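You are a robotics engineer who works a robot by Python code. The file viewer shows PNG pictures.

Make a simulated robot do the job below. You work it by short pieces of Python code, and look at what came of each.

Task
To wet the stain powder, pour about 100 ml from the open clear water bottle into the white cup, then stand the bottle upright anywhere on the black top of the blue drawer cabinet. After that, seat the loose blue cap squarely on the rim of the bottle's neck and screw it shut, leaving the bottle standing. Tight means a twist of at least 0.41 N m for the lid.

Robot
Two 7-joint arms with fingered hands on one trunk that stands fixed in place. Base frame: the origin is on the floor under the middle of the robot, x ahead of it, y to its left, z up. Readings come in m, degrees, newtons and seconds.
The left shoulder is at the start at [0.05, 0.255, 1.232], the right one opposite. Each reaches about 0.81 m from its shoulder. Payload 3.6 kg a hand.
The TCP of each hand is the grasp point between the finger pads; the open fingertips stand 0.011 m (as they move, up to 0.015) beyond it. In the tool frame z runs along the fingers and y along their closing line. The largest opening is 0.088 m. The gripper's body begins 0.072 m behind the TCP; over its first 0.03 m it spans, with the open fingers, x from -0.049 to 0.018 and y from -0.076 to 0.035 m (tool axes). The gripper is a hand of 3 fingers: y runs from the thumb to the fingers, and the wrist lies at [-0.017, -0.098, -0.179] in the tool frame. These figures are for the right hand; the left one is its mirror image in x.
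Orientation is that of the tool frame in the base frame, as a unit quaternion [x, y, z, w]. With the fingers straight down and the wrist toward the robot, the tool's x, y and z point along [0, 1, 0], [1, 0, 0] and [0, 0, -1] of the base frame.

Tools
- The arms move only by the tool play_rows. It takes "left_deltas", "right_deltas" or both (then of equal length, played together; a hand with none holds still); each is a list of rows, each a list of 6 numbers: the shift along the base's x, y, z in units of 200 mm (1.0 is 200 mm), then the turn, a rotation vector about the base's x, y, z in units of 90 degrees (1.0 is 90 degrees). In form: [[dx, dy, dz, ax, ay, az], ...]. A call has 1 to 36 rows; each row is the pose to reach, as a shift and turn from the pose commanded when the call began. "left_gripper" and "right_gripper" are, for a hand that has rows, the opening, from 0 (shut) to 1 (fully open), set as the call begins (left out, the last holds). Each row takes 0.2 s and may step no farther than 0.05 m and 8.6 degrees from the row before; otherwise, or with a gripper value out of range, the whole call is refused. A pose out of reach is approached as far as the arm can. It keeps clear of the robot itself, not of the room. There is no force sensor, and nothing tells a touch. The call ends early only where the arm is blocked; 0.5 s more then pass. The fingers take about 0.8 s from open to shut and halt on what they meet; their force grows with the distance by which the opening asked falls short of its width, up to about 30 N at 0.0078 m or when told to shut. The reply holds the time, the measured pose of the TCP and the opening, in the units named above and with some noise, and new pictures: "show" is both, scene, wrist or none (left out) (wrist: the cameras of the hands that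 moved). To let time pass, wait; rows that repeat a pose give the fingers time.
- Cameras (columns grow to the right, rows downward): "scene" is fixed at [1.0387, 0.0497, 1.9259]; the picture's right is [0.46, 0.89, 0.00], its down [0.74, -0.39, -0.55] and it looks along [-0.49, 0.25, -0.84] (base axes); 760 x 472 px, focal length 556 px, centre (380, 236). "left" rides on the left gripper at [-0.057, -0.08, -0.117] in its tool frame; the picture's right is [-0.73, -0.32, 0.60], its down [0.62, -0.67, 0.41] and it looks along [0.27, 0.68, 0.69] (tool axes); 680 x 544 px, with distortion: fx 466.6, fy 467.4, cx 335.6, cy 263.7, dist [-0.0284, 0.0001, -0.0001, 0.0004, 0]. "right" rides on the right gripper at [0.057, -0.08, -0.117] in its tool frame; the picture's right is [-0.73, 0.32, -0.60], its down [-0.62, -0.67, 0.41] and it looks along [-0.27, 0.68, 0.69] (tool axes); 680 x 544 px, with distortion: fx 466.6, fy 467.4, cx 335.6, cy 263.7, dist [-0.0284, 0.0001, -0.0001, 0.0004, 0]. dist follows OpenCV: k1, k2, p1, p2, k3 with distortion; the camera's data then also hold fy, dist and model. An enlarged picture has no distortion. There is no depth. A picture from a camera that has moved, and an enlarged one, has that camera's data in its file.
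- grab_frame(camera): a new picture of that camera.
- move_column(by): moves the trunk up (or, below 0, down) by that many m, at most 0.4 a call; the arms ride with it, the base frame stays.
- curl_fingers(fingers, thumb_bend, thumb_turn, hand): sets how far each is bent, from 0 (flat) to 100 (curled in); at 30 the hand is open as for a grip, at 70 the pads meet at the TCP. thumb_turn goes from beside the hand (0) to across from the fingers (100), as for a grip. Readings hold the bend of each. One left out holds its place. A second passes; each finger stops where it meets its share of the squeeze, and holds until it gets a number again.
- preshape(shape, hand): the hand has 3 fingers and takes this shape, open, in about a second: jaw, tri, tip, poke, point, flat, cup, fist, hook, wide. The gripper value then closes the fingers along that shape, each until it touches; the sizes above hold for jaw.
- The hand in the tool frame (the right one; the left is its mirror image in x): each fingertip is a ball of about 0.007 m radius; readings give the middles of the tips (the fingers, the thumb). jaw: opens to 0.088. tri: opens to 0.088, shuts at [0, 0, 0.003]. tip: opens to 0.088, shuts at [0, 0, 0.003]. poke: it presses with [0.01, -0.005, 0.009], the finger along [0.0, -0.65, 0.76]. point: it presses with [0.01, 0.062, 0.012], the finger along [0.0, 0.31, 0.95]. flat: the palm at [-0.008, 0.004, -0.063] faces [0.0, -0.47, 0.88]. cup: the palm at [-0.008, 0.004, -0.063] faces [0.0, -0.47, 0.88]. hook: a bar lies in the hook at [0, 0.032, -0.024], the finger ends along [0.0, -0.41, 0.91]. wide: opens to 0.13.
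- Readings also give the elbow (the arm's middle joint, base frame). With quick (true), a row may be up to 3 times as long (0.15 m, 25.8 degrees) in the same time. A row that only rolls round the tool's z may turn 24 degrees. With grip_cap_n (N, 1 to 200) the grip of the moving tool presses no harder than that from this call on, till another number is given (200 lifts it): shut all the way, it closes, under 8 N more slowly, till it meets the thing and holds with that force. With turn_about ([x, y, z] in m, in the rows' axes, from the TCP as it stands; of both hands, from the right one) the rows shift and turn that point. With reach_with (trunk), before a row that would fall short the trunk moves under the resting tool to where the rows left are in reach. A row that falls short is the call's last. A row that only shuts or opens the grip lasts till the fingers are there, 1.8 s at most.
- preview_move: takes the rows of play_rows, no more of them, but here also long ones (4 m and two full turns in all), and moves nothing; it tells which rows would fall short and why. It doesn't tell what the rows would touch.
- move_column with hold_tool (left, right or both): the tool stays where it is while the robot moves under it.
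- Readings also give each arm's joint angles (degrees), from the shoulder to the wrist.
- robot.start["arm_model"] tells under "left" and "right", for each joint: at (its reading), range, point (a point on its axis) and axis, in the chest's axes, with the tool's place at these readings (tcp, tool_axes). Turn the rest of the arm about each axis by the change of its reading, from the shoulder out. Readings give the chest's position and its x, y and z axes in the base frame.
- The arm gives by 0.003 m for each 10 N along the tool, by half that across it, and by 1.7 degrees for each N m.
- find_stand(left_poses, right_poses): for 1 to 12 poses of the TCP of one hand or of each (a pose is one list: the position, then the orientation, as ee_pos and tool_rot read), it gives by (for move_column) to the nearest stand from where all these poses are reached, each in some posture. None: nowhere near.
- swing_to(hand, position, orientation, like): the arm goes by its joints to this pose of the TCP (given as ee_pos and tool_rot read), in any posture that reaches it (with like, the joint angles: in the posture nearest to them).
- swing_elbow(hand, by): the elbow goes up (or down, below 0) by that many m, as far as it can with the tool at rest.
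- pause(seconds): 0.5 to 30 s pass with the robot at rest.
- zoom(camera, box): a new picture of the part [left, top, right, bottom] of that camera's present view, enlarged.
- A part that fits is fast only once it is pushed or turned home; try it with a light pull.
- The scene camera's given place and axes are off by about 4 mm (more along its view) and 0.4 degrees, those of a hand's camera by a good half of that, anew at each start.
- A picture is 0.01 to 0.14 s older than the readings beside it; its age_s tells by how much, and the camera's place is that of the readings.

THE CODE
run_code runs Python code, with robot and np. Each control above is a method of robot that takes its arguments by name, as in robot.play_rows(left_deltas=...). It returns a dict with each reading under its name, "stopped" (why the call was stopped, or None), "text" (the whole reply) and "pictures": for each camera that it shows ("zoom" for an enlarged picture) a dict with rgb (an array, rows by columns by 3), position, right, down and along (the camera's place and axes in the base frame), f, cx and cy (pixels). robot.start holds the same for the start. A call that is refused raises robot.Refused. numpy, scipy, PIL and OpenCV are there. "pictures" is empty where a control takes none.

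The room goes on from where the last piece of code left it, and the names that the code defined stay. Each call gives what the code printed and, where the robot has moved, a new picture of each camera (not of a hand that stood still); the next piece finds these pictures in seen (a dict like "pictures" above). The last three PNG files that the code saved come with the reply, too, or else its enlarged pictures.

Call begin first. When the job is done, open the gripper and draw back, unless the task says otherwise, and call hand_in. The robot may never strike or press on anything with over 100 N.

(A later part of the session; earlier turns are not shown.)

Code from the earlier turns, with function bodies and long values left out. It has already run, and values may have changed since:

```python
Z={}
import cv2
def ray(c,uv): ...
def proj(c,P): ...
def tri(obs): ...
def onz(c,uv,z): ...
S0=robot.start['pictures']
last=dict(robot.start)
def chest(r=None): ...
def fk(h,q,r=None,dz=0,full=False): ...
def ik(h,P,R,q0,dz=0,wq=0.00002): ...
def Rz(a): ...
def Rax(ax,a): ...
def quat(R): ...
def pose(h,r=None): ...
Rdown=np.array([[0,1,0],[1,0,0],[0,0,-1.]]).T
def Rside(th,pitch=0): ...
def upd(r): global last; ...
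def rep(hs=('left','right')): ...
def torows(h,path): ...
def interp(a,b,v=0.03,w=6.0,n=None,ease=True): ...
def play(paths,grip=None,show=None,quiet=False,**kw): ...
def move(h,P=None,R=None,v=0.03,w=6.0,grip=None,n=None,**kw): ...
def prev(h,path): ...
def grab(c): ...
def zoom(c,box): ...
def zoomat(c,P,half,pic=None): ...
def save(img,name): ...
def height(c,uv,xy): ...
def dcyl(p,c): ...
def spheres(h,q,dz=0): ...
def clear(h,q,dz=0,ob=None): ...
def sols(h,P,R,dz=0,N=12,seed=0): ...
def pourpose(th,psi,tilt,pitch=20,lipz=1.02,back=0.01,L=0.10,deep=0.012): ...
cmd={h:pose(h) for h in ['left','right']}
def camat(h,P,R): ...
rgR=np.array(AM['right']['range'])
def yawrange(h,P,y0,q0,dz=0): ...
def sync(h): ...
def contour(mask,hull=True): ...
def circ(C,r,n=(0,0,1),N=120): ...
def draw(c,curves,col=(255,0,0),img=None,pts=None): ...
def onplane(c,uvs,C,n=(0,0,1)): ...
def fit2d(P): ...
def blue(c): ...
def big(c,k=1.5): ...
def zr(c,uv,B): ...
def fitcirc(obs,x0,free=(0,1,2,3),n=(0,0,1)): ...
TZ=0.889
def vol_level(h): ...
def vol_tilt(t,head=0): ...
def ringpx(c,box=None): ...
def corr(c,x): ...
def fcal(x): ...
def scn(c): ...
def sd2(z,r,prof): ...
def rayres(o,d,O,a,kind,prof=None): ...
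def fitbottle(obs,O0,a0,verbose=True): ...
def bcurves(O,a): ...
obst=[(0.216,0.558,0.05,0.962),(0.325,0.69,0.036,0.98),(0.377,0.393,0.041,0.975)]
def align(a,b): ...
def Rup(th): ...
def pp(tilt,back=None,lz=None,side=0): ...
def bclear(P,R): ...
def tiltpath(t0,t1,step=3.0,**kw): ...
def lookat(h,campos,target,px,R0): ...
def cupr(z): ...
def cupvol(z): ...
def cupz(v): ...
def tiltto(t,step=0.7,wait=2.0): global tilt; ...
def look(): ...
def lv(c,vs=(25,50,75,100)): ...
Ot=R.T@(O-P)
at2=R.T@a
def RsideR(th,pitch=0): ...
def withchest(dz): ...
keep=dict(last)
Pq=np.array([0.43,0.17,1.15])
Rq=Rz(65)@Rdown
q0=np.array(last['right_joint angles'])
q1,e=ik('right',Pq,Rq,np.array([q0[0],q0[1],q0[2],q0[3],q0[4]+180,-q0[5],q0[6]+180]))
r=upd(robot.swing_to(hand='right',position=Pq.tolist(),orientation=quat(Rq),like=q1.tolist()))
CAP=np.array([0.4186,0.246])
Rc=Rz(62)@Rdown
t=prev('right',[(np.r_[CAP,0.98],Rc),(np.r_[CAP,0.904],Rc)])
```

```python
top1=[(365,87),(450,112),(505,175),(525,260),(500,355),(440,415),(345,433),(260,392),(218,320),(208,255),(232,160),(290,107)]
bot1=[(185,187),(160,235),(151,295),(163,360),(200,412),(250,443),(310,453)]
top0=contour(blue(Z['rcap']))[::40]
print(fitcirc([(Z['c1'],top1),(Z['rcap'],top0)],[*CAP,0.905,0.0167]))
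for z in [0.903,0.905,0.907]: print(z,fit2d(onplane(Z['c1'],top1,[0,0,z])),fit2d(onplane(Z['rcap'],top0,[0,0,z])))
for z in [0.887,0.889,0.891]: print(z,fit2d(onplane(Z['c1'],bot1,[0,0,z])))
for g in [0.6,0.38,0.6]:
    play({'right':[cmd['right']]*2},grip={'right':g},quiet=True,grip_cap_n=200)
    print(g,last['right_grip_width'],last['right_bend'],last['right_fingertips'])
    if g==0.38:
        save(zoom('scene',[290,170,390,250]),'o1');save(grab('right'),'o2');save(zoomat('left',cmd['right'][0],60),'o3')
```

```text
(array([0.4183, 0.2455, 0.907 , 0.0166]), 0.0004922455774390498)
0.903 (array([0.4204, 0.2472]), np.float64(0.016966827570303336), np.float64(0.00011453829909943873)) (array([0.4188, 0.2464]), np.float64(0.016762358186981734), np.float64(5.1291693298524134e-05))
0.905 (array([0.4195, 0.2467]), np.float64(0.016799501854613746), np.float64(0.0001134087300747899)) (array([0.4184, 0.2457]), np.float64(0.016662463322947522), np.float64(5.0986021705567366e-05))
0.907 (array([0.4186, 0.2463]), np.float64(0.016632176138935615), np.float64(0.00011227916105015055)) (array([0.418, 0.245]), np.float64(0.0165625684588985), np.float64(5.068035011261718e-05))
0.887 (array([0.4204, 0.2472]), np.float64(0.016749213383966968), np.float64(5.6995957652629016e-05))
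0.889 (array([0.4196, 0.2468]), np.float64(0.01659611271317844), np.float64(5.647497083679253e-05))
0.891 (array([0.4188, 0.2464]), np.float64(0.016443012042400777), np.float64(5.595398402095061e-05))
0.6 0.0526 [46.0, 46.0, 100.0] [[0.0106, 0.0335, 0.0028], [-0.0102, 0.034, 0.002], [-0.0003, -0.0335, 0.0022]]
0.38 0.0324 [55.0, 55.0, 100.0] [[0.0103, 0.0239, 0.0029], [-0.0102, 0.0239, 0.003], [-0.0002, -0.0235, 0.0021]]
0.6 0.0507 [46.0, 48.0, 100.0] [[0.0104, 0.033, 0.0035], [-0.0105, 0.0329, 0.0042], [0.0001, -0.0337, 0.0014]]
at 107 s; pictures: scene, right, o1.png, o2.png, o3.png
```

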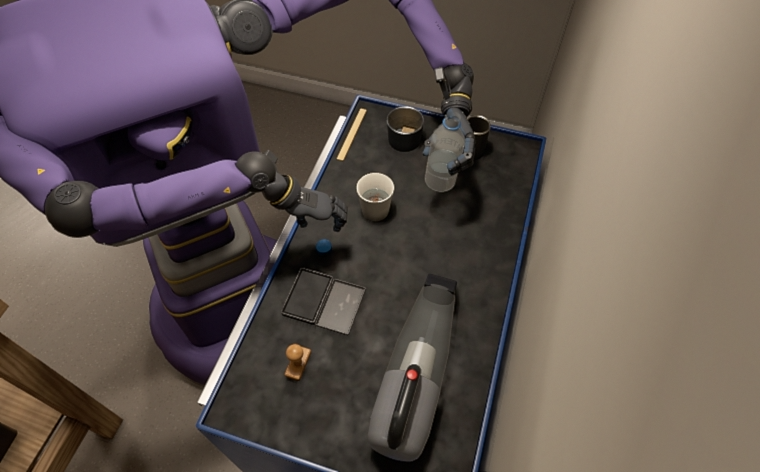

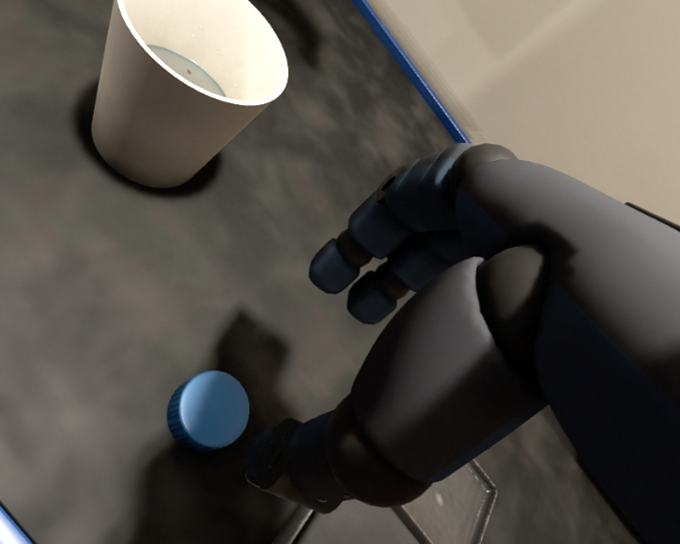

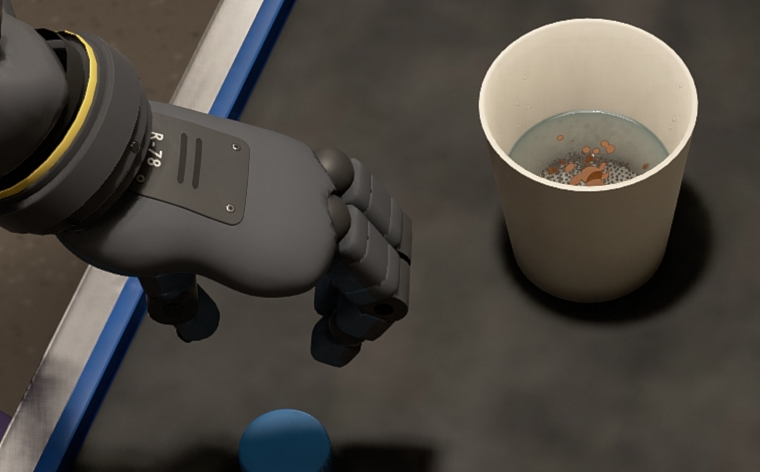

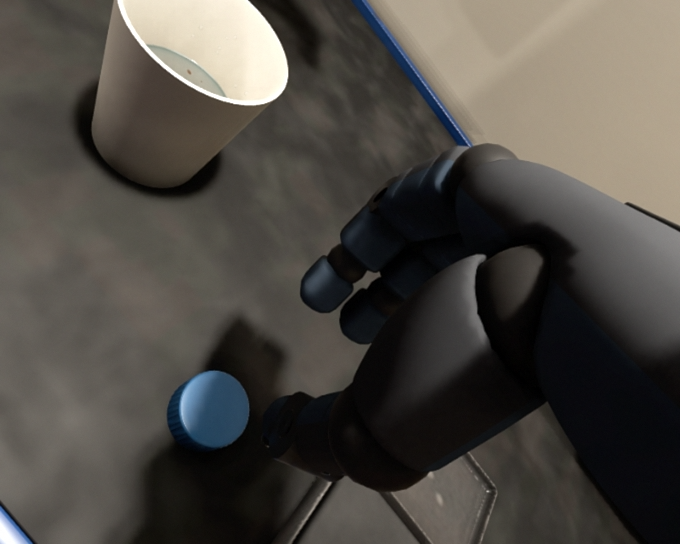

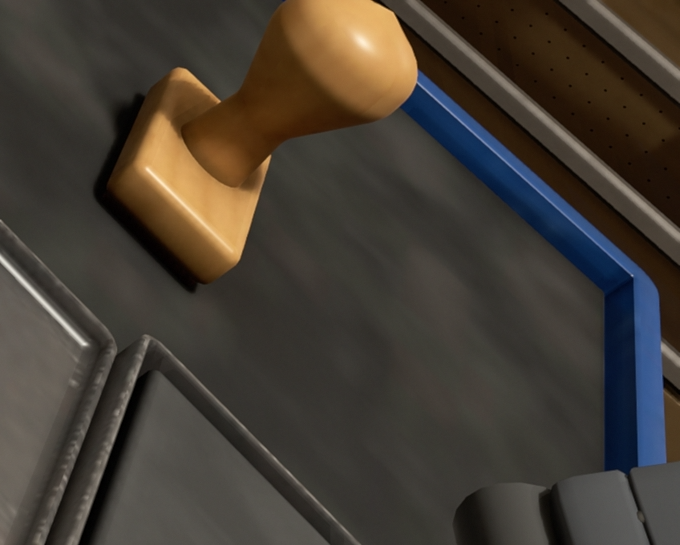

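```python
CAP=np.array([0.419,0.2463])
move('right',np.r_[CAP,0.925],v=0.015)
save(grab('right'),'o1')
move('right',np.r_[CAP,0.903],v=0.006)
Z['c2']=zoomat('right',[*CAP,0.9],110);save(Z['c2'],'o2')
save(zoom('scene',[290,210,360,270]),'o3')
```

```text
right pos [0.419  0.2449 0.9248] err mm [ 0.  -1.4 -0.2] rot err [-0.14 -0.08 -0.02] w 0.0507 bend [46.0, 48.0, 100.0] q [78.1, -17.4, -91.9, 66.5, 56.8, -53.0, 28.8] elb [0.329, -0.1328, 1.1287]
right pos [0.4192 0.2463 0.9024] err mm [ 0.2  0.  -0.6] rot err [-0.25 -0.06 -0.02] w 0.0507 bend [46.0, 48.0, 100.0] q [75.7, -18.0, -93.2, 64.2, 55.4, -50.9, 28.0] elb [0.3248, -0.1312, 1.12]
at 111 s; pictures: scene, right, o1.png, o2.png, o3.png
```

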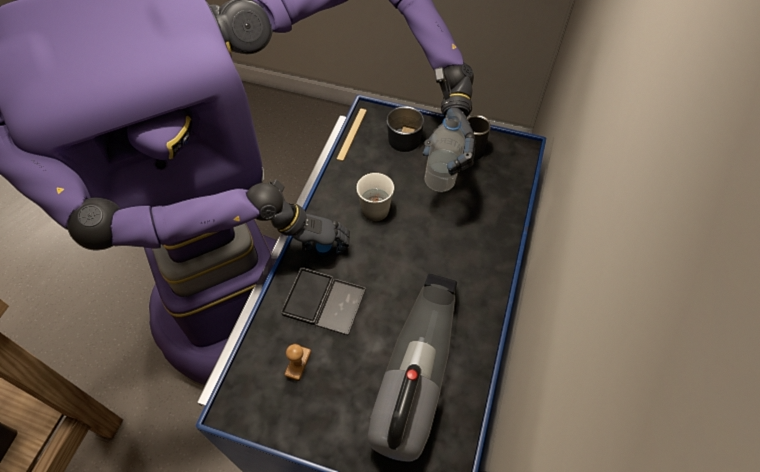

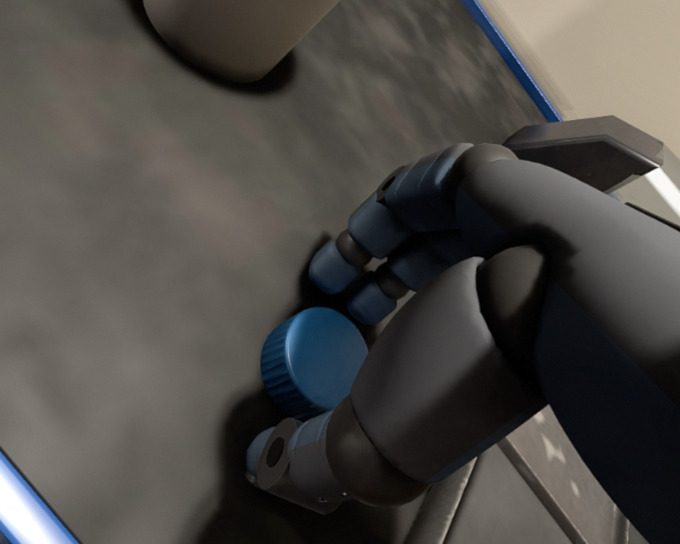

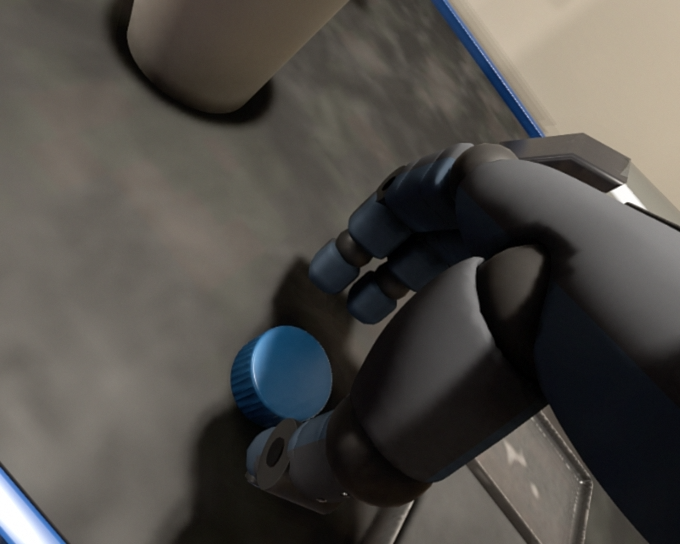

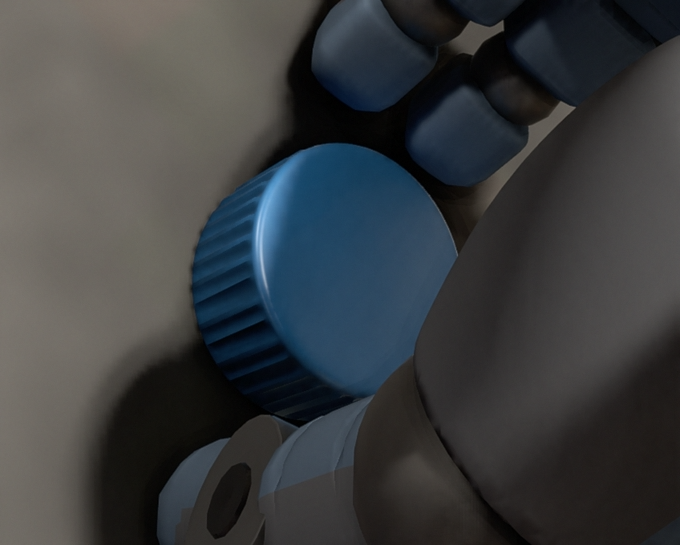

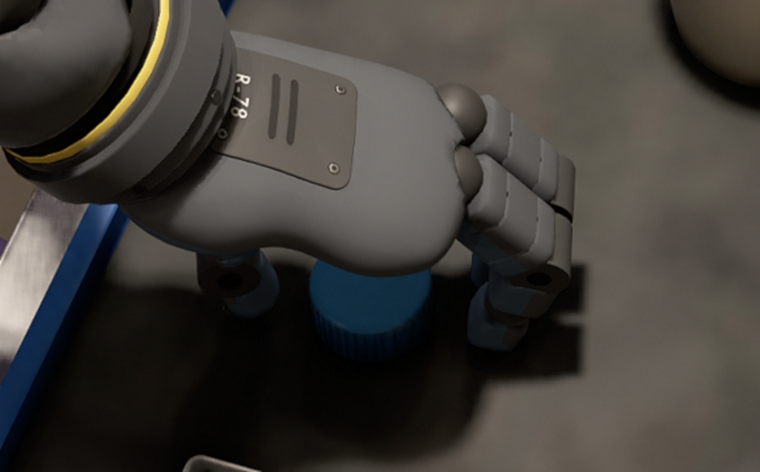

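```python
CBOX=[215,260,415,420]
c_before=zoom('right',CBOX);Pb,Rb=pose('right')
play({'right':[cmd['right']]*4},grip={'right':0},grip_cap_n=6)
print(last['right_fingertips'])
c_a=zoom('right',CBOX)
play({'right':[cmd['right']]*4},grip={'right':0},grip_cap_n=14)
print(last['right_fingertips'])
c_b=zoom('right',CBOX)
move('right',cmd['right'][0]+[0,0,0.03],v=0.008)
print(last['right_fingertips'])
c_c=zoom('right',CBOX)
def tile(L,name,cols=2):
    L=[x['rgb'] if isinstance(x,dict) else x for x in L]
    H=max(x.shape[0] for x in L);W=max(x.shape[1] for x in L);rows=-(-len(L)//cols)
    T=np.zeros((H*rows,W*cols,3),np.uint8)
    for i,x in enumerate(L): T[(i//cols)*H:(i//cols)*H+x.shape[0],(i%cols)*W:(i%cols)*W+x.shape[1]]=x
    save(T,name)
tile([c_before,c_a,c_b,c_c],'o1')
```

```text
right pos [0.4193 0.2462 0.9025] err mm [ 0.3 -0.1 -0.5] rot err [-0.14 -0.08 -0.02] w 0.0243 bend [59.0, 57.0, 100.0] q [75.7, -18.0, -93.2, 64.2, 55.4, -50.9, 28.1] elb [0.3248, -0.1312, 1.12]
[[0.0089, 0.0188, 0.0037], [-0.0098, 0.0195, 0.0042], [0.0003, -0.0227, 0.0031]]
right pos [0.4193 0.2463 0.9025] err mm [ 0.3  0.  -0.5] rot err [-0.14 -0.08 -0.02] w 0.0234 bend [60.0, 59.0, 100.0] q [75.7, -18.0, -93.2, 64.2, 55.4, -50.9, 28.1] elb [0.3248, -0.1312, 1.12]
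[[0.0099, 0.0176, 0.0033], [-0.0104, 0.0181, 0.0038], [0.0002, -0.0216, 0.0019]]
right pos [0.4185 0.2473 0.9334] err mm [-0.5  1.   0.4] rot err [-0.25 -0.06 -0.02] w 0.0235 bend [60.0, 59.0, 100.0] q [78.5, -17.5, -90.7, 67.0, 56.8, -54.3, 28.6] elb [0.3306, -0.1318, 1.1338]
[[0.0099, 0.0176, 0.0033], [-0.0104, 0.0181, 0.0038], [0.0002, -0.0216, 0.0019]]
at 115 s; pictures: scene, right, o1.png
```

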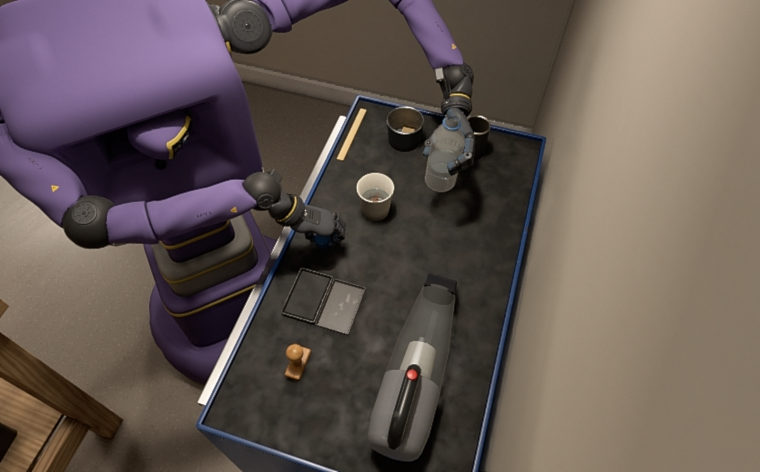

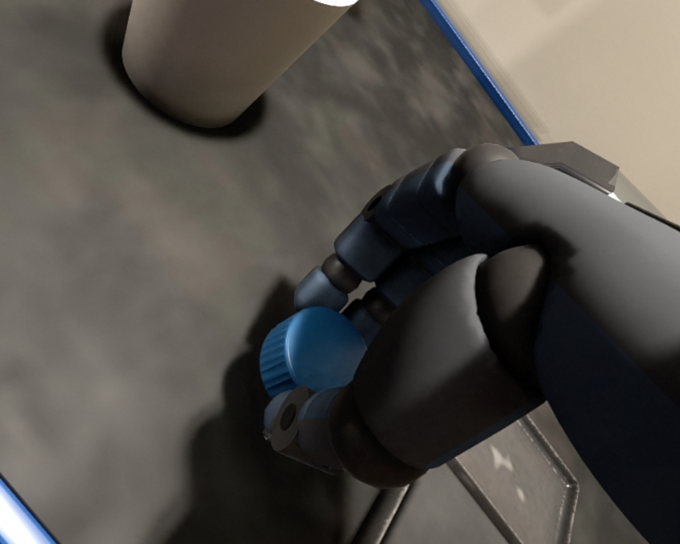

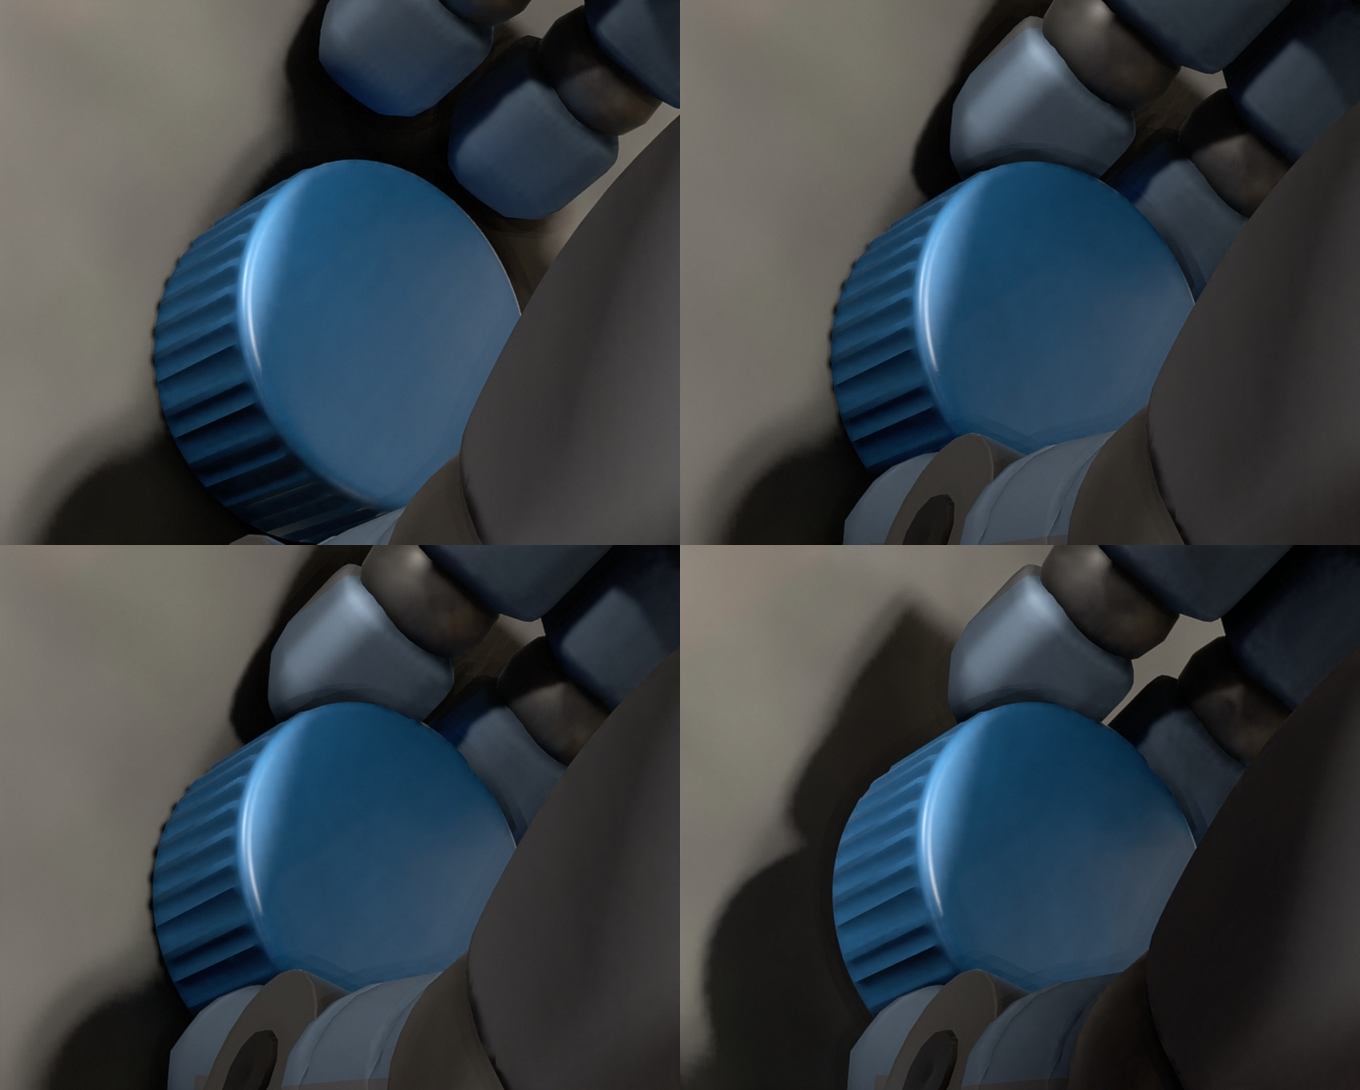

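```python
move('right',[0.43,0.22,1.08],v=0.025)
move('right',[0.50,0.05,1.15],v=0.025)
at=at2/np.linalg.norm(at2);Mt=Ot+0.189*at
BP=np.array([0.414,0.232])
def placepose(xy,zbase,th):
    R=Rup(th);return np.r_[xy,zbase]-R@Ot,R
for th in [-70,-60,-50,-40]:
    q,e=ik('left',*placepose(BP,TZ,th),np.array(last['left_joint angles']))
    print(th,round(e,4),np.round(q),sorted([(round(dcyl(p,obst[2])-r_,3),n) for n,p,r_ in spheres('left',q)])[:2],clear('left',q),np.round(fk('left',q,full=True)[2][[3,5]],2).tolist())
for th in [-60,-50]:
    print(prev('left',[placepose((0.50,0.38),1.0,-70),placepose(BP,1.0,th),placepose(BP,TZ,th)]))
```

```text
right pos [0.4323 0.2216 1.0803] err mm [2.3 1.6 0.3] rot err [-0.14 -0.08 -0.02] w 0.0235 bend [60.0, 59.0, 100.0] q [98.4, -12.0, -84.8, 74.8, 75.1, -61.9, 28.4] elb [0.3508, -0.1599, 1.2365]
right pos [0.5005 0.0495 1.1499] err mm [ 0.5 -0.5 -0.1] rot err [-0.14 -0.08 -0.02] w 0.0235 bend [60.0, 59.0, 100.0] q [103.7, 15.1, -79.9, 87.3, 89.9, -66.4, 12.4] elb [0.3577, -0.3084, 1.262]
-70 0.0001 [ 51.  78. -90. 129. 122.  31.  15.] [(np.float64(0.012), 'hand'), (np.float64(0.021), 'hand')] (np.float64(0.012), 'hand2') [[0.12, 0.55, 1.15], [0.27, 0.35, 1.01]]
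-60 0.0001 [ 50.  75. -92. 134. 133.  46.   5.] [(np.float64(0.029), 'hand'), (np.float64(0.029), 'hand')] (np.float64(0.029), 'hand2') [[0.13, 0.55, 1.14], [0.25, 0.32, 1.01]]
-50 0.0001 [ 48.  71. -92. 137. 138.  61.  -1.] [(np.float64(0.038), 'hand'), (np.float64(0.047), 'hand')] (np.float64(0.038), 'hand2') [[0.14, 0.54, 1.12], [0.23, 0.29, 1.01]]
-40 0.0 [ 45.  65. -90. 138. 141.  76.  -5.] [(np.float64(0.048), 'hand'), (np.float64(0.064), 'hand')] (np.float64(0.043), 'handT') [[0.16, 0.52, 1.09], [0.23, 0.26, 1.01]]
left hand would fall short: row 2 (row 2: joint 4, 5 at its end (1 is at the shoulder); short by 0.021 m and 1.0 degrees; another posture of the arm reaches the last pose; with reach_with the robot looks for a place from which the rows are in reach)
left fingertips at the last pose, as now bent (base frame): [[0.452, 0.229, 0.982], [0.45, 0.235, 0.963], [0.396, 0.202, 0.97]]
left hand would fall short: row 2, 3 (row 2: joint 4 at its end (1 is at the shoulder); short by 0.041 m and 5.0 degrees; another posture of the arm reaches the last pose; with reach_with the robot looks for a place from which the rows are in reach)
left fingertips at the last pose, as now bent (base frame): [[0.452, 0.235, 0.982], [0.449, 0.241, 0.963], [0.401, 0.199, 0.97]]
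at 120 s; pictures: scene, right
```

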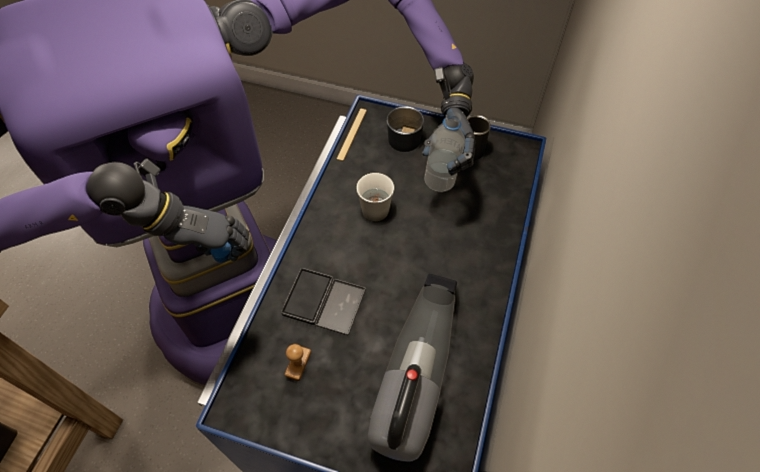

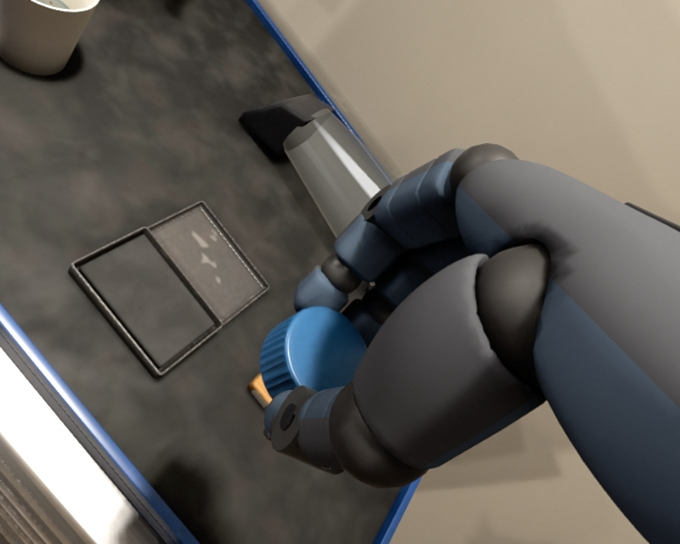

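```python
wps=[placepose((0.50,0.39),0.985,-80),placepose((0.45,0.27),0.96,-74),placepose(BP,0.93,-63)]
path=[];a_=cmd['left']
for w_ in wps: path+=interp(a_,w_,v=0.015,w=3);a_=w_
q=np.array(last['left_joint angles']);cl=[]
for P_,R_ in path[::2]:
    q,e=ik('left',P_,R_,q);cl.append((float(clear('left',q)[0]),float(bclear(P_,R_)[0]),round(e,3)))
print(len(path),np.min(cl,0),np.max(cl,0))
t=prev('left',wps+[placepose(BP,TZ,-58)]);print(t)
if 'every row' in t and np.min(cl,0)[:2].min()>0.02:
    play({'left':path})
    upd(robot.pause(seconds=1))
    V13=grab('left');Z['s13']=zoomat('scene',[*BP,1.02],60);save(Z['s13'],'o1')
```

```text
35 [0.038 0.04  0.   ] [0.088 0.092 0.   ]
every row is in reach
left fingertips at the last pose, as now bent (base frame): [[0.452, 0.23, 0.982], [0.45, 0.236, 0.963], [0.397, 0.201, 0.97]]
left pos [0.4212 0.2191 1.0126] err mm [-0.2  0.4  0.1] rot err [0.1  0.29 0.14] w 0.0469 bend [47.0, 50.0, 99.0] q [-15.0, 39.2, 0.0, 138.8, 26.7, -32.0, 86.4] elb [-0.0026, 0.4528, 0.9791]
at 128 s; pictures: scene, left, o1.png
```

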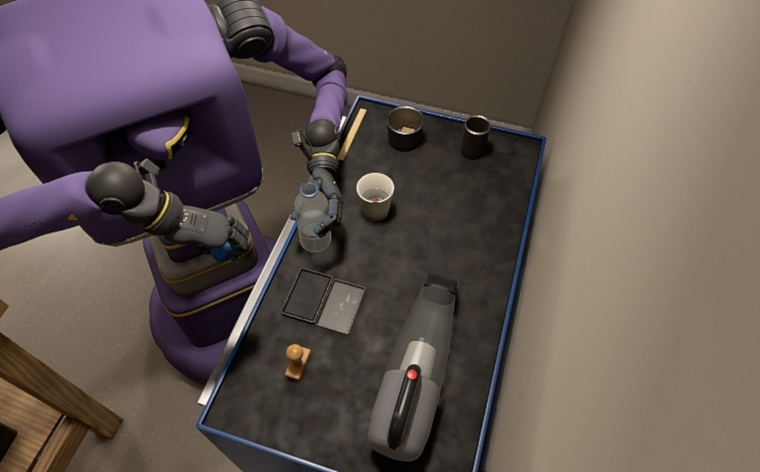

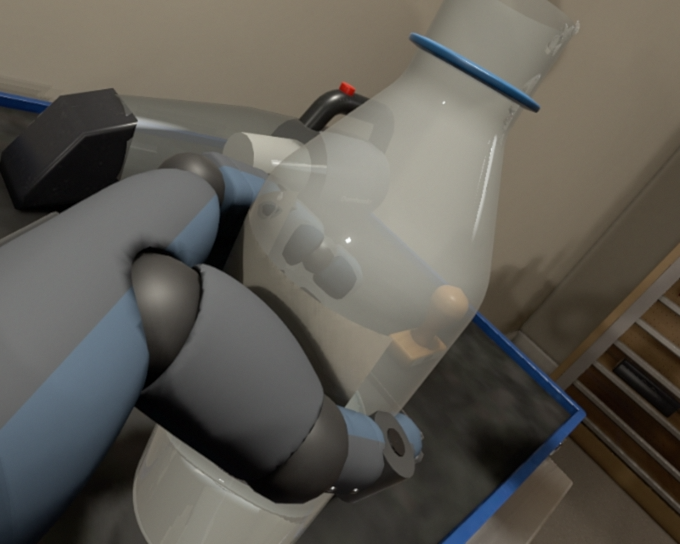

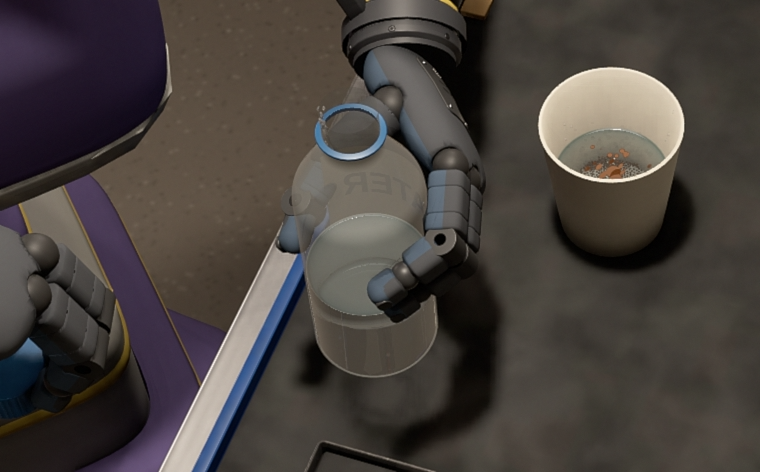

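```python
r=upd(robot.swing_elbow(hand='left',by=0.12));print(r['text'][:200]);rep(['left'])
now=grab('scene')
d=np.abs(now['rgb'].astype(int)-S0['scene']['rgb'].astype(int)).sum(2)
tile([cv2.resize(S0['scene']['rgb'][80:240,320:560],None,fx=2.5,fy=2.5),cv2.resize(now['rgb'][80:240,320:560],None,fx=2.5,fy=2.5)],'o1')
print(clear('left',np.array(last['left_joint angles'])))
```

```text
time: 130.1
left_ee_pos: [0.421, 0.2186, 1.0127]
left_tool_rot: [0.444, 0.685, -0.275, 0.508]
left_grip_width: 0.0469
left_shape: jaw
left_bend: [47.0, 50.0, 99.0]
left_fingertips: [[-0.0097, 0.0317, 
left pos [0.421  0.2186 1.0127] err mm [-0.4 -0.1  0.2] rot err [0.1  0.29 0.14] w 0.0469 bend [47.0, 50.0, 99.0] q [-2.2, 70.7, -26.6, 139.0, -23.6, -31.1, 155.0] elb [0.0653, 0.5453, 1.0982]
(np.float64(0.047), 'hand2')
at 130 s; pictures: scene, o1.png
```

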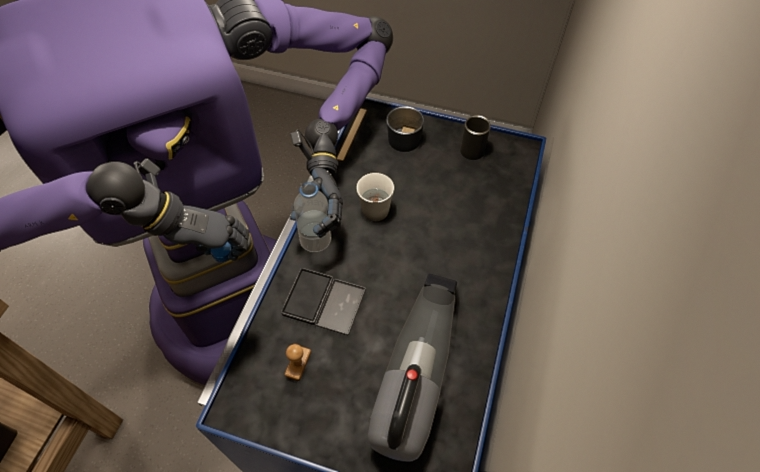

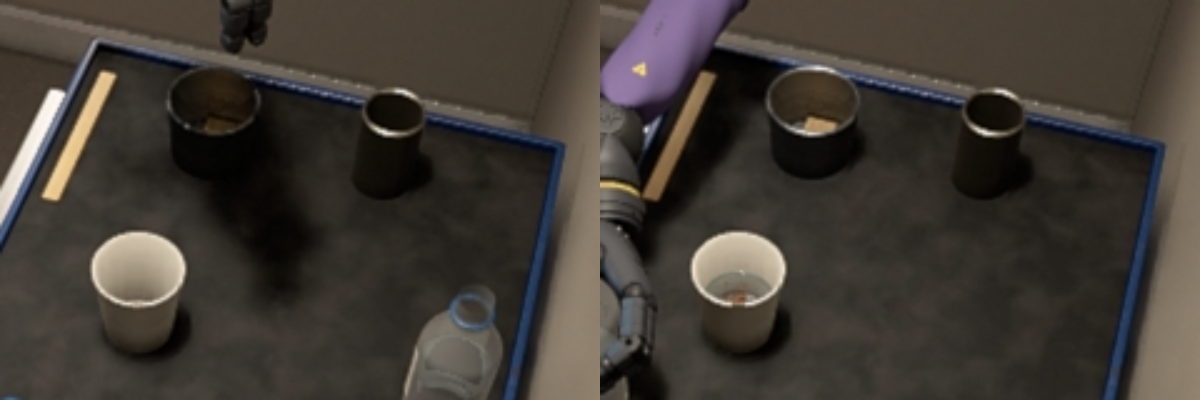

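```python
move('left',*placepose(BP,TZ+0.010,-60),v=0.008,w=2)
tg=lookat('right',np.array([0.43,-0.02,1.21]),[*BP,0.99],(170,190),Rz(90)@Rdown)
t=prev('right',[tg]);print(tg[0],t)
if 'every row' in t: move('right',*tg)
V14=grab('left');Z['s14']=zoomat('scene',[*BP,0.98],50);save(Z['s14'],'o1')
Z['r14']=zoomat('right',[*BP,0.99],150);save(Z['r14'],'o2')
```

```text
left pos [0.4214 0.2176 0.982 ] err mm [-0.6 -1.5  0.5] rot err [-0.08  0.11 -0.11] w 0.0469 bend [47.0, 50.0, 99.0] q [-8.4, 61.6, -23.2, 135.6, -26.1, -30.1, 148.8] elb [0.0444, 0.5249, 1.0557]
[0.4934 0.0777 1.1094] every row is in reach
right fingertips at the last pose, as now bent (base frame): [[0.484, 0.096, 1.109], [0.504, 0.096, 1.109], [0.493, 0.056, 1.103]]
right pos [0.4938 0.0771 1.1103] err mm [ 0.4 -0.6  0.9] rot err [ 0.07  0.12 -0.09] w 0.0235 bend [60.0, 59.0, 100.0] q [90.1, 13.3, -72.9, 82.0, 99.5, -60.2, -23.5] elb [0.3613, -0.2989, 1.1971]
at 133 s; pictures: scene, right, left, o1.png, o2.png
```

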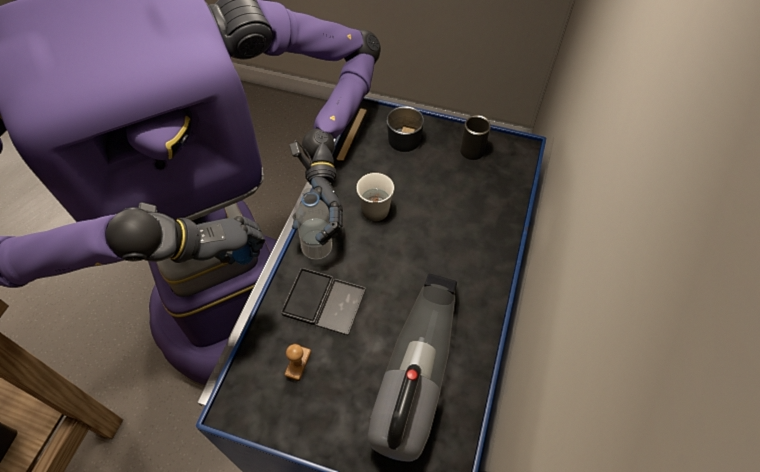

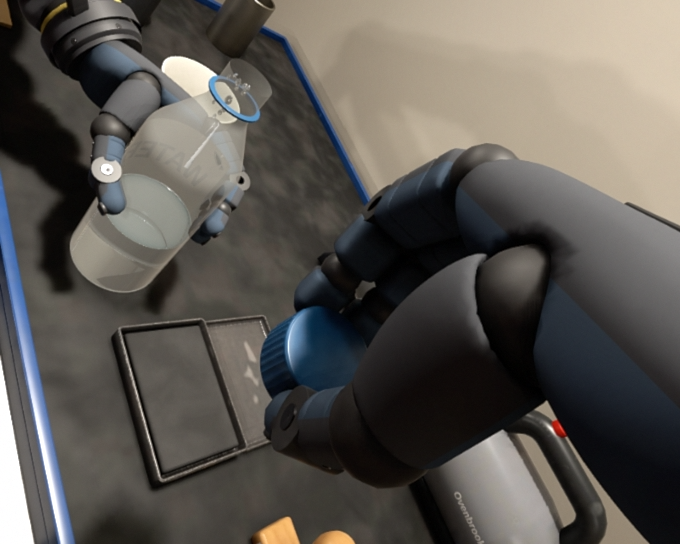

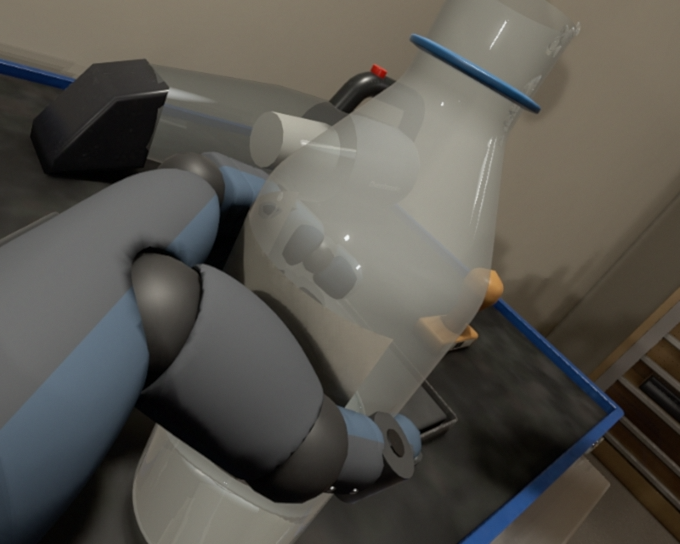

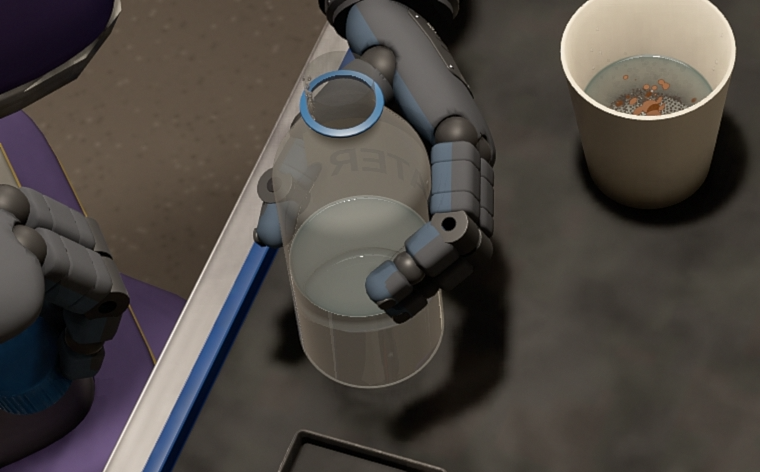

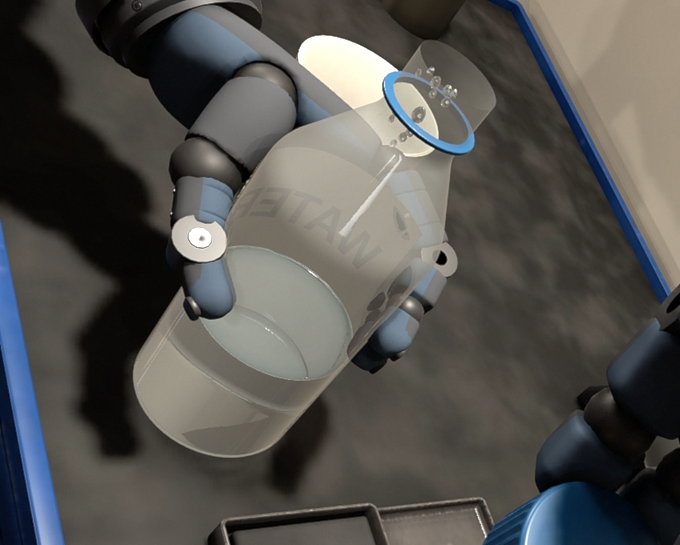

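```python
P,R=pose('left');s14=scn(Z['s14'])
ringR=[(383,88),(400,70),(450,95),(476,140),(460,156),(410,128)]
ringS=[(300,104),(342,69),(384,102),(342,138)]
O,a=fitbottle([(s14,[(274,180),(286,265),(299,335),(325,373),(372,388),(425,368),(444,322),(410,120),(285,135)],'s'),(s14,ringS,'ring'),
 (Z['r14'],[(262,155),(178,292),(145,345),(133,380),(160,430),(230,458),(275,445),(345,365),(430,240),(310,123),(450,190)],'s'),(Z['r14'],ringR,'ring')],P+R@Ot,R@at)
print(O,a,P+R@Ot,R@at)
print('ring',fitcirc([(s14,ringS),(Z['r14'],ringR)],[*BP,1.072,0.017]))
print('water',fitcirc([(s14,[(290,255),(355,196),(410,210),(360,317),(305,295)]),(Z['r14'],[(250,246),(310,270),(352,335),(305,380),(235,355)])],[*BP,0.96,0.031]))
print('base',fitcirc([(s14,[(299,335),(325,373),(372,388),(425,368),(444,322)]),(Z['r14'],[(133,380),(160,430),(230,458),(262,451)])],[*BP,0.9,0.0315],free=(0,1,2)))
```

```text
res mm [-0.   0.9  0.5  0.3  1.2  2.1  1.   0.8 -0.3  0.  -0.7 -0.3  1.6  1.5  0.6  0.3  0.3 -0.7 -0.5  0.5 -0.2 -4.2  0.4  1.  -0.1 -0.3  0.1  0.1  0.6 -0.4]
[0.413  0.2319 0.9014] [0.0007 0.018  0.9998] [0.4132 0.2304 0.8996] [0.0019 0.0014 1.    ]
ring (array([0.4141, 0.2343, 1.0748, 0.0173]), 0.0006388212620194476)
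water (array([0.4141, 0.2324, 0.9655, 0.0314]), 0.0009096060840192899)
base (array([0.4134, 0.2326, 0.9029, 0.0315]), 0.0010435023440574344)
at 133 s; pictures: none, as the robot has not moved
```

```python
Pl,Rl=cmd['left']
Rfix=Rax([1,0,0],0.7)
base=Pl+Rl@Ot
Rl2=Rfix@Rl;Pl2=base-Rl2@Ot
for dz in [-0.009,-0.0125]:
    move('left',Pl2+[0,0,dz],Rl2,v=0.004)
    print(ringpx(grab('left'),(380,0,600,130)))
play({'left':[cmd['left']]*3},grip={'left':0},grip_cap_n=5)
print(ringpx(grab('left'),(380,0,600,130)))
play({'left':[cmd['left']]*3},grip={'left':0.75})
play({'left':[cmd['left']]*3},grip={'left':1.0})
upd(robot.pause(seconds=2))
V15=grab('left');Z['s15']=zoomat('scene',[*BP,0.98],50);save(Z['s15'],'o1')
Z['r15']=zoomat('right',[*BP,0.99],150);save(Z['r15'],'o2')
```

```text
left pos [0.4201 0.2173 0.9721] err mm [-1.9 -0.8 -0.2] rot err [0.03 0.19 0.  ] w 0.0469 bend [47.0, 50.0, 99.0] q [-8.4, 60.3, -24.0, 134.6, -27.1, -29.7, 147.7] elb [0.0404, 0.5227, 1.0518]
(np.float64(471.9), np.float64(68.3), 1291)
left pos [0.4206 0.2177 0.9705] err mm [-1.4 -0.4  1.7] rot err [0.03 0.19 0.  ] w 0.0469 bend [47.0, 50.0, 99.0] q [-9.0, 59.8, -23.7, 134.0, -27.8, -29.0, 147.9] elb [0.0381, 0.5172, 1.0475]
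(np.float64(473.0), np.float64(68.2), 1298)
left pos [0.4207 0.218  0.9706] err mm [-1.3 -0.1  1.8] rot err [ 0.06  0.1  -0.13] w 0.0488 bend [47.0, 50.0, 99.0] q [-8.9, 60.0, -23.7, 134.0, -27.6, -29.1, 147.9] elb [0.0404, 0.5196, 1.0464]
(np.float64(477.5), np.float64(72.0), 1429)
left pos [0.4215 0.2185 0.9689] err mm [-0.5  0.4  0.1] rot err [ 0.17  0.11 -0.02] w 0.0676 bend [40.0, 40.0, 99.0] q [-8.8, 59.8, -23.8, 133.8, -27.7, -29.0, 147.8] elb [0.0411, 0.52, 1.0483]
left pos [0.4216 0.2185 0.969 ] err mm [-0.4  0.4  0.2] rot err [0.03 0.19 0.  ] w 0.0825 bend [30.0, 35.0, 97.0] q [-8.8, 59.8, -23.8, 133.8, -27.7, -29.0, 147.8] elb [0.0411, 0.52, 1.0483]
at 146 s; pictures: scene, left, o1.png, o2.png
```

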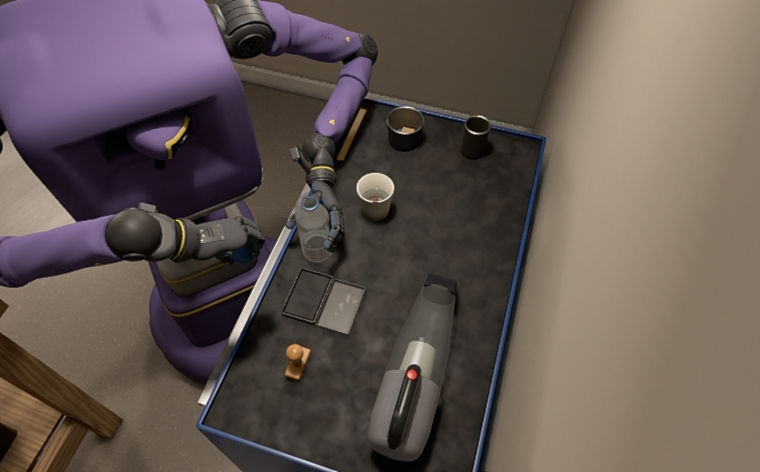

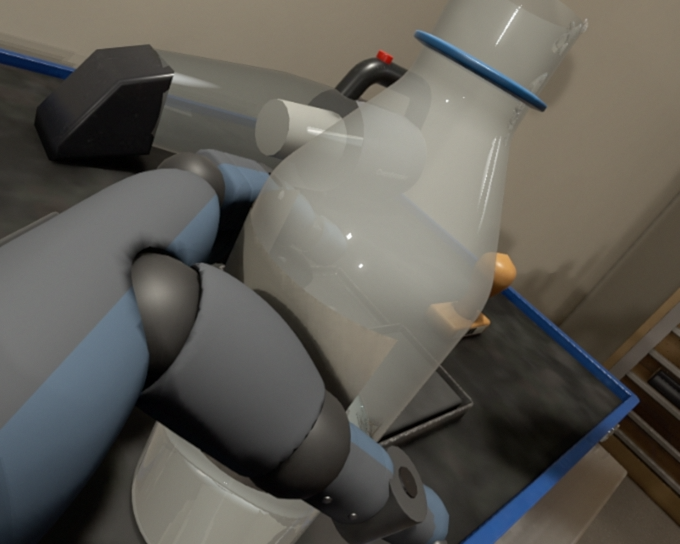

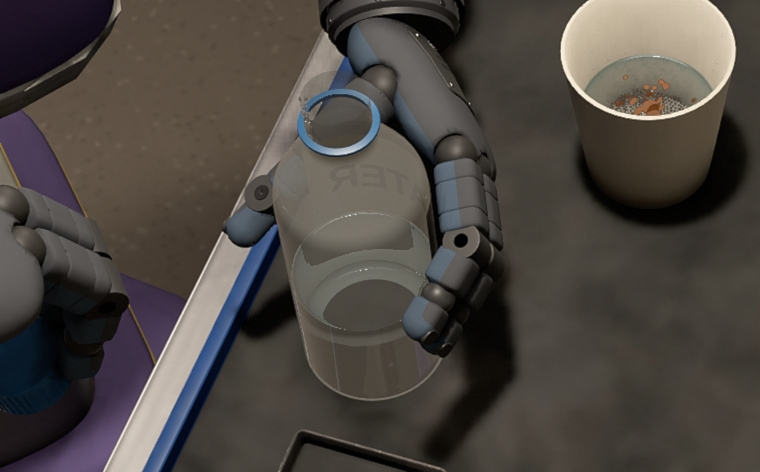

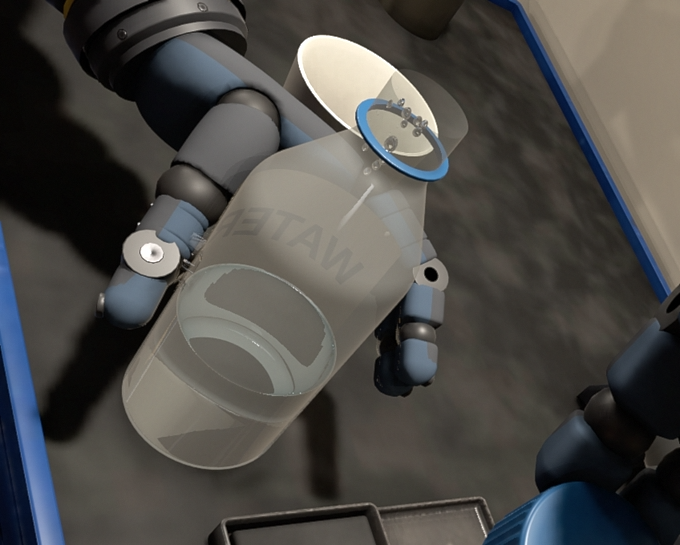

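```python
Pl,Rl=cmd['left'];hd=Rl[:,2].copy();hd[2]=0;hd/=np.linalg.norm(hd)
move('left',Pl-0.012*hd+[0,0,0.002],v=0.005)
move('left',Pl-0.012*hd+[0,0,0.014],v=0.006)
upd(robot.pause(seconds=2))
RBOX=[160,25,310,145];SBOX=[280,170,350,240]
r_free=zoom('right',RBOX);s_free=zoom('scene',SBOX);l_free=grab('left')
move('left',Pl+[0,0,0.014],v=0.005)
r_free2=zoom('right',RBOX);l_free2=grab('left')
play({'left':[cmd['left']]*4},grip={'left':0},grip_cap_n=6)
r_g1=zoom('right',RBOX)
play({'left':[cmd['left']]*3},grip={'left':0},grip_cap_n=15)
play({'left':[cmd['left']]*3},grip={'left':0},grip_cap_n=30)
upd(robot.pause(seconds=1))
r_g2=zoom('right',RBOX);s_g2=zoom('scene',SBOX)
for c in [r_free,r_free2,r_g1,r_g2]: print(ringpx(c,(0,250,420,545)))
tile([r_free,r_g2,s_free,s_g2],'o1')
```

```text
left pos [0.4152 0.2292 0.9717] err mm [-0.5  0.9  0.9] rot err [0.03 0.19 0.  ] w 0.0825 bend [30.0, 35.0, 97.0] q [-13.9, 60.3, -18.5, 134.7, -27.2, -27.1, 147.5] elb [0.0267, 0.5199, 1.0524]
left pos [0.4155 0.2292 0.9826] err mm [-0.2  0.9 -0.2] rot err [0.03 0.19 0.  ] w 0.0825 bend [30.0, 35.0, 97.0] q [-13.6, 62.1, -17.8, 136.5, -25.1, -28.5, 147.4] elb [0.031, 0.5253, 1.0597]
left pos [0.4213 0.2182 0.9821] err mm [-0.7  0.1 -0.7] rot err [0.03 0.19 0.  ] w 0.0825 bend [30.0, 35.0, 97.0] q [-9.0, 60.5, -21.8, 136.2, -23.2, -30.4, 144.7] elb [0.0404, 0.5202, 1.0521]
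left pos [0.421  0.2181 0.982 ] err mm [-1.   0.  -0.8] rot err [ 0.14  0.24 -0.11] w 0.057 bend [47.0, 41.0, 99.0] q [-9.0, 60.6, -21.8, 136.2, -23.2, -30.4, 144.7] elb [0.0404, 0.5202, 1.0521]
left pos [0.421  0.2181 0.9821] err mm [-1.   0.  -0.7] rot err [ 0.14  0.05 -0.07] w 0.0521 bend [48.0, 45.0, 99.0] q [-9.1, 60.5, -21.8, 136.2, -23.3, -30.4, 144.7] elb [0.0404, 0.5202, 1.0521]
left pos [0.4211 0.2181 0.9821] err mm [-0.9  0.  -0.7] rot err [ 0.14  0.05 -0.07] w 0.05 bend [48.0, 46.0, 99.0] q [-9.1, 60.5, -21.8, 136.1, -23.4, -30.3, 144.7] elb [0.0404, 0.5202, 1.0521]
(np.float64(195.1), np.float64(377.5), 14848)
(np.float64(195.3), np.float64(392.4), 14002)
(np.float64(191.6), np.float64(387.2), 13261)
(np.float64(194.3), np.float64(388.1), 13986)
at 157 s; pictures: scene, left, o1.png
```

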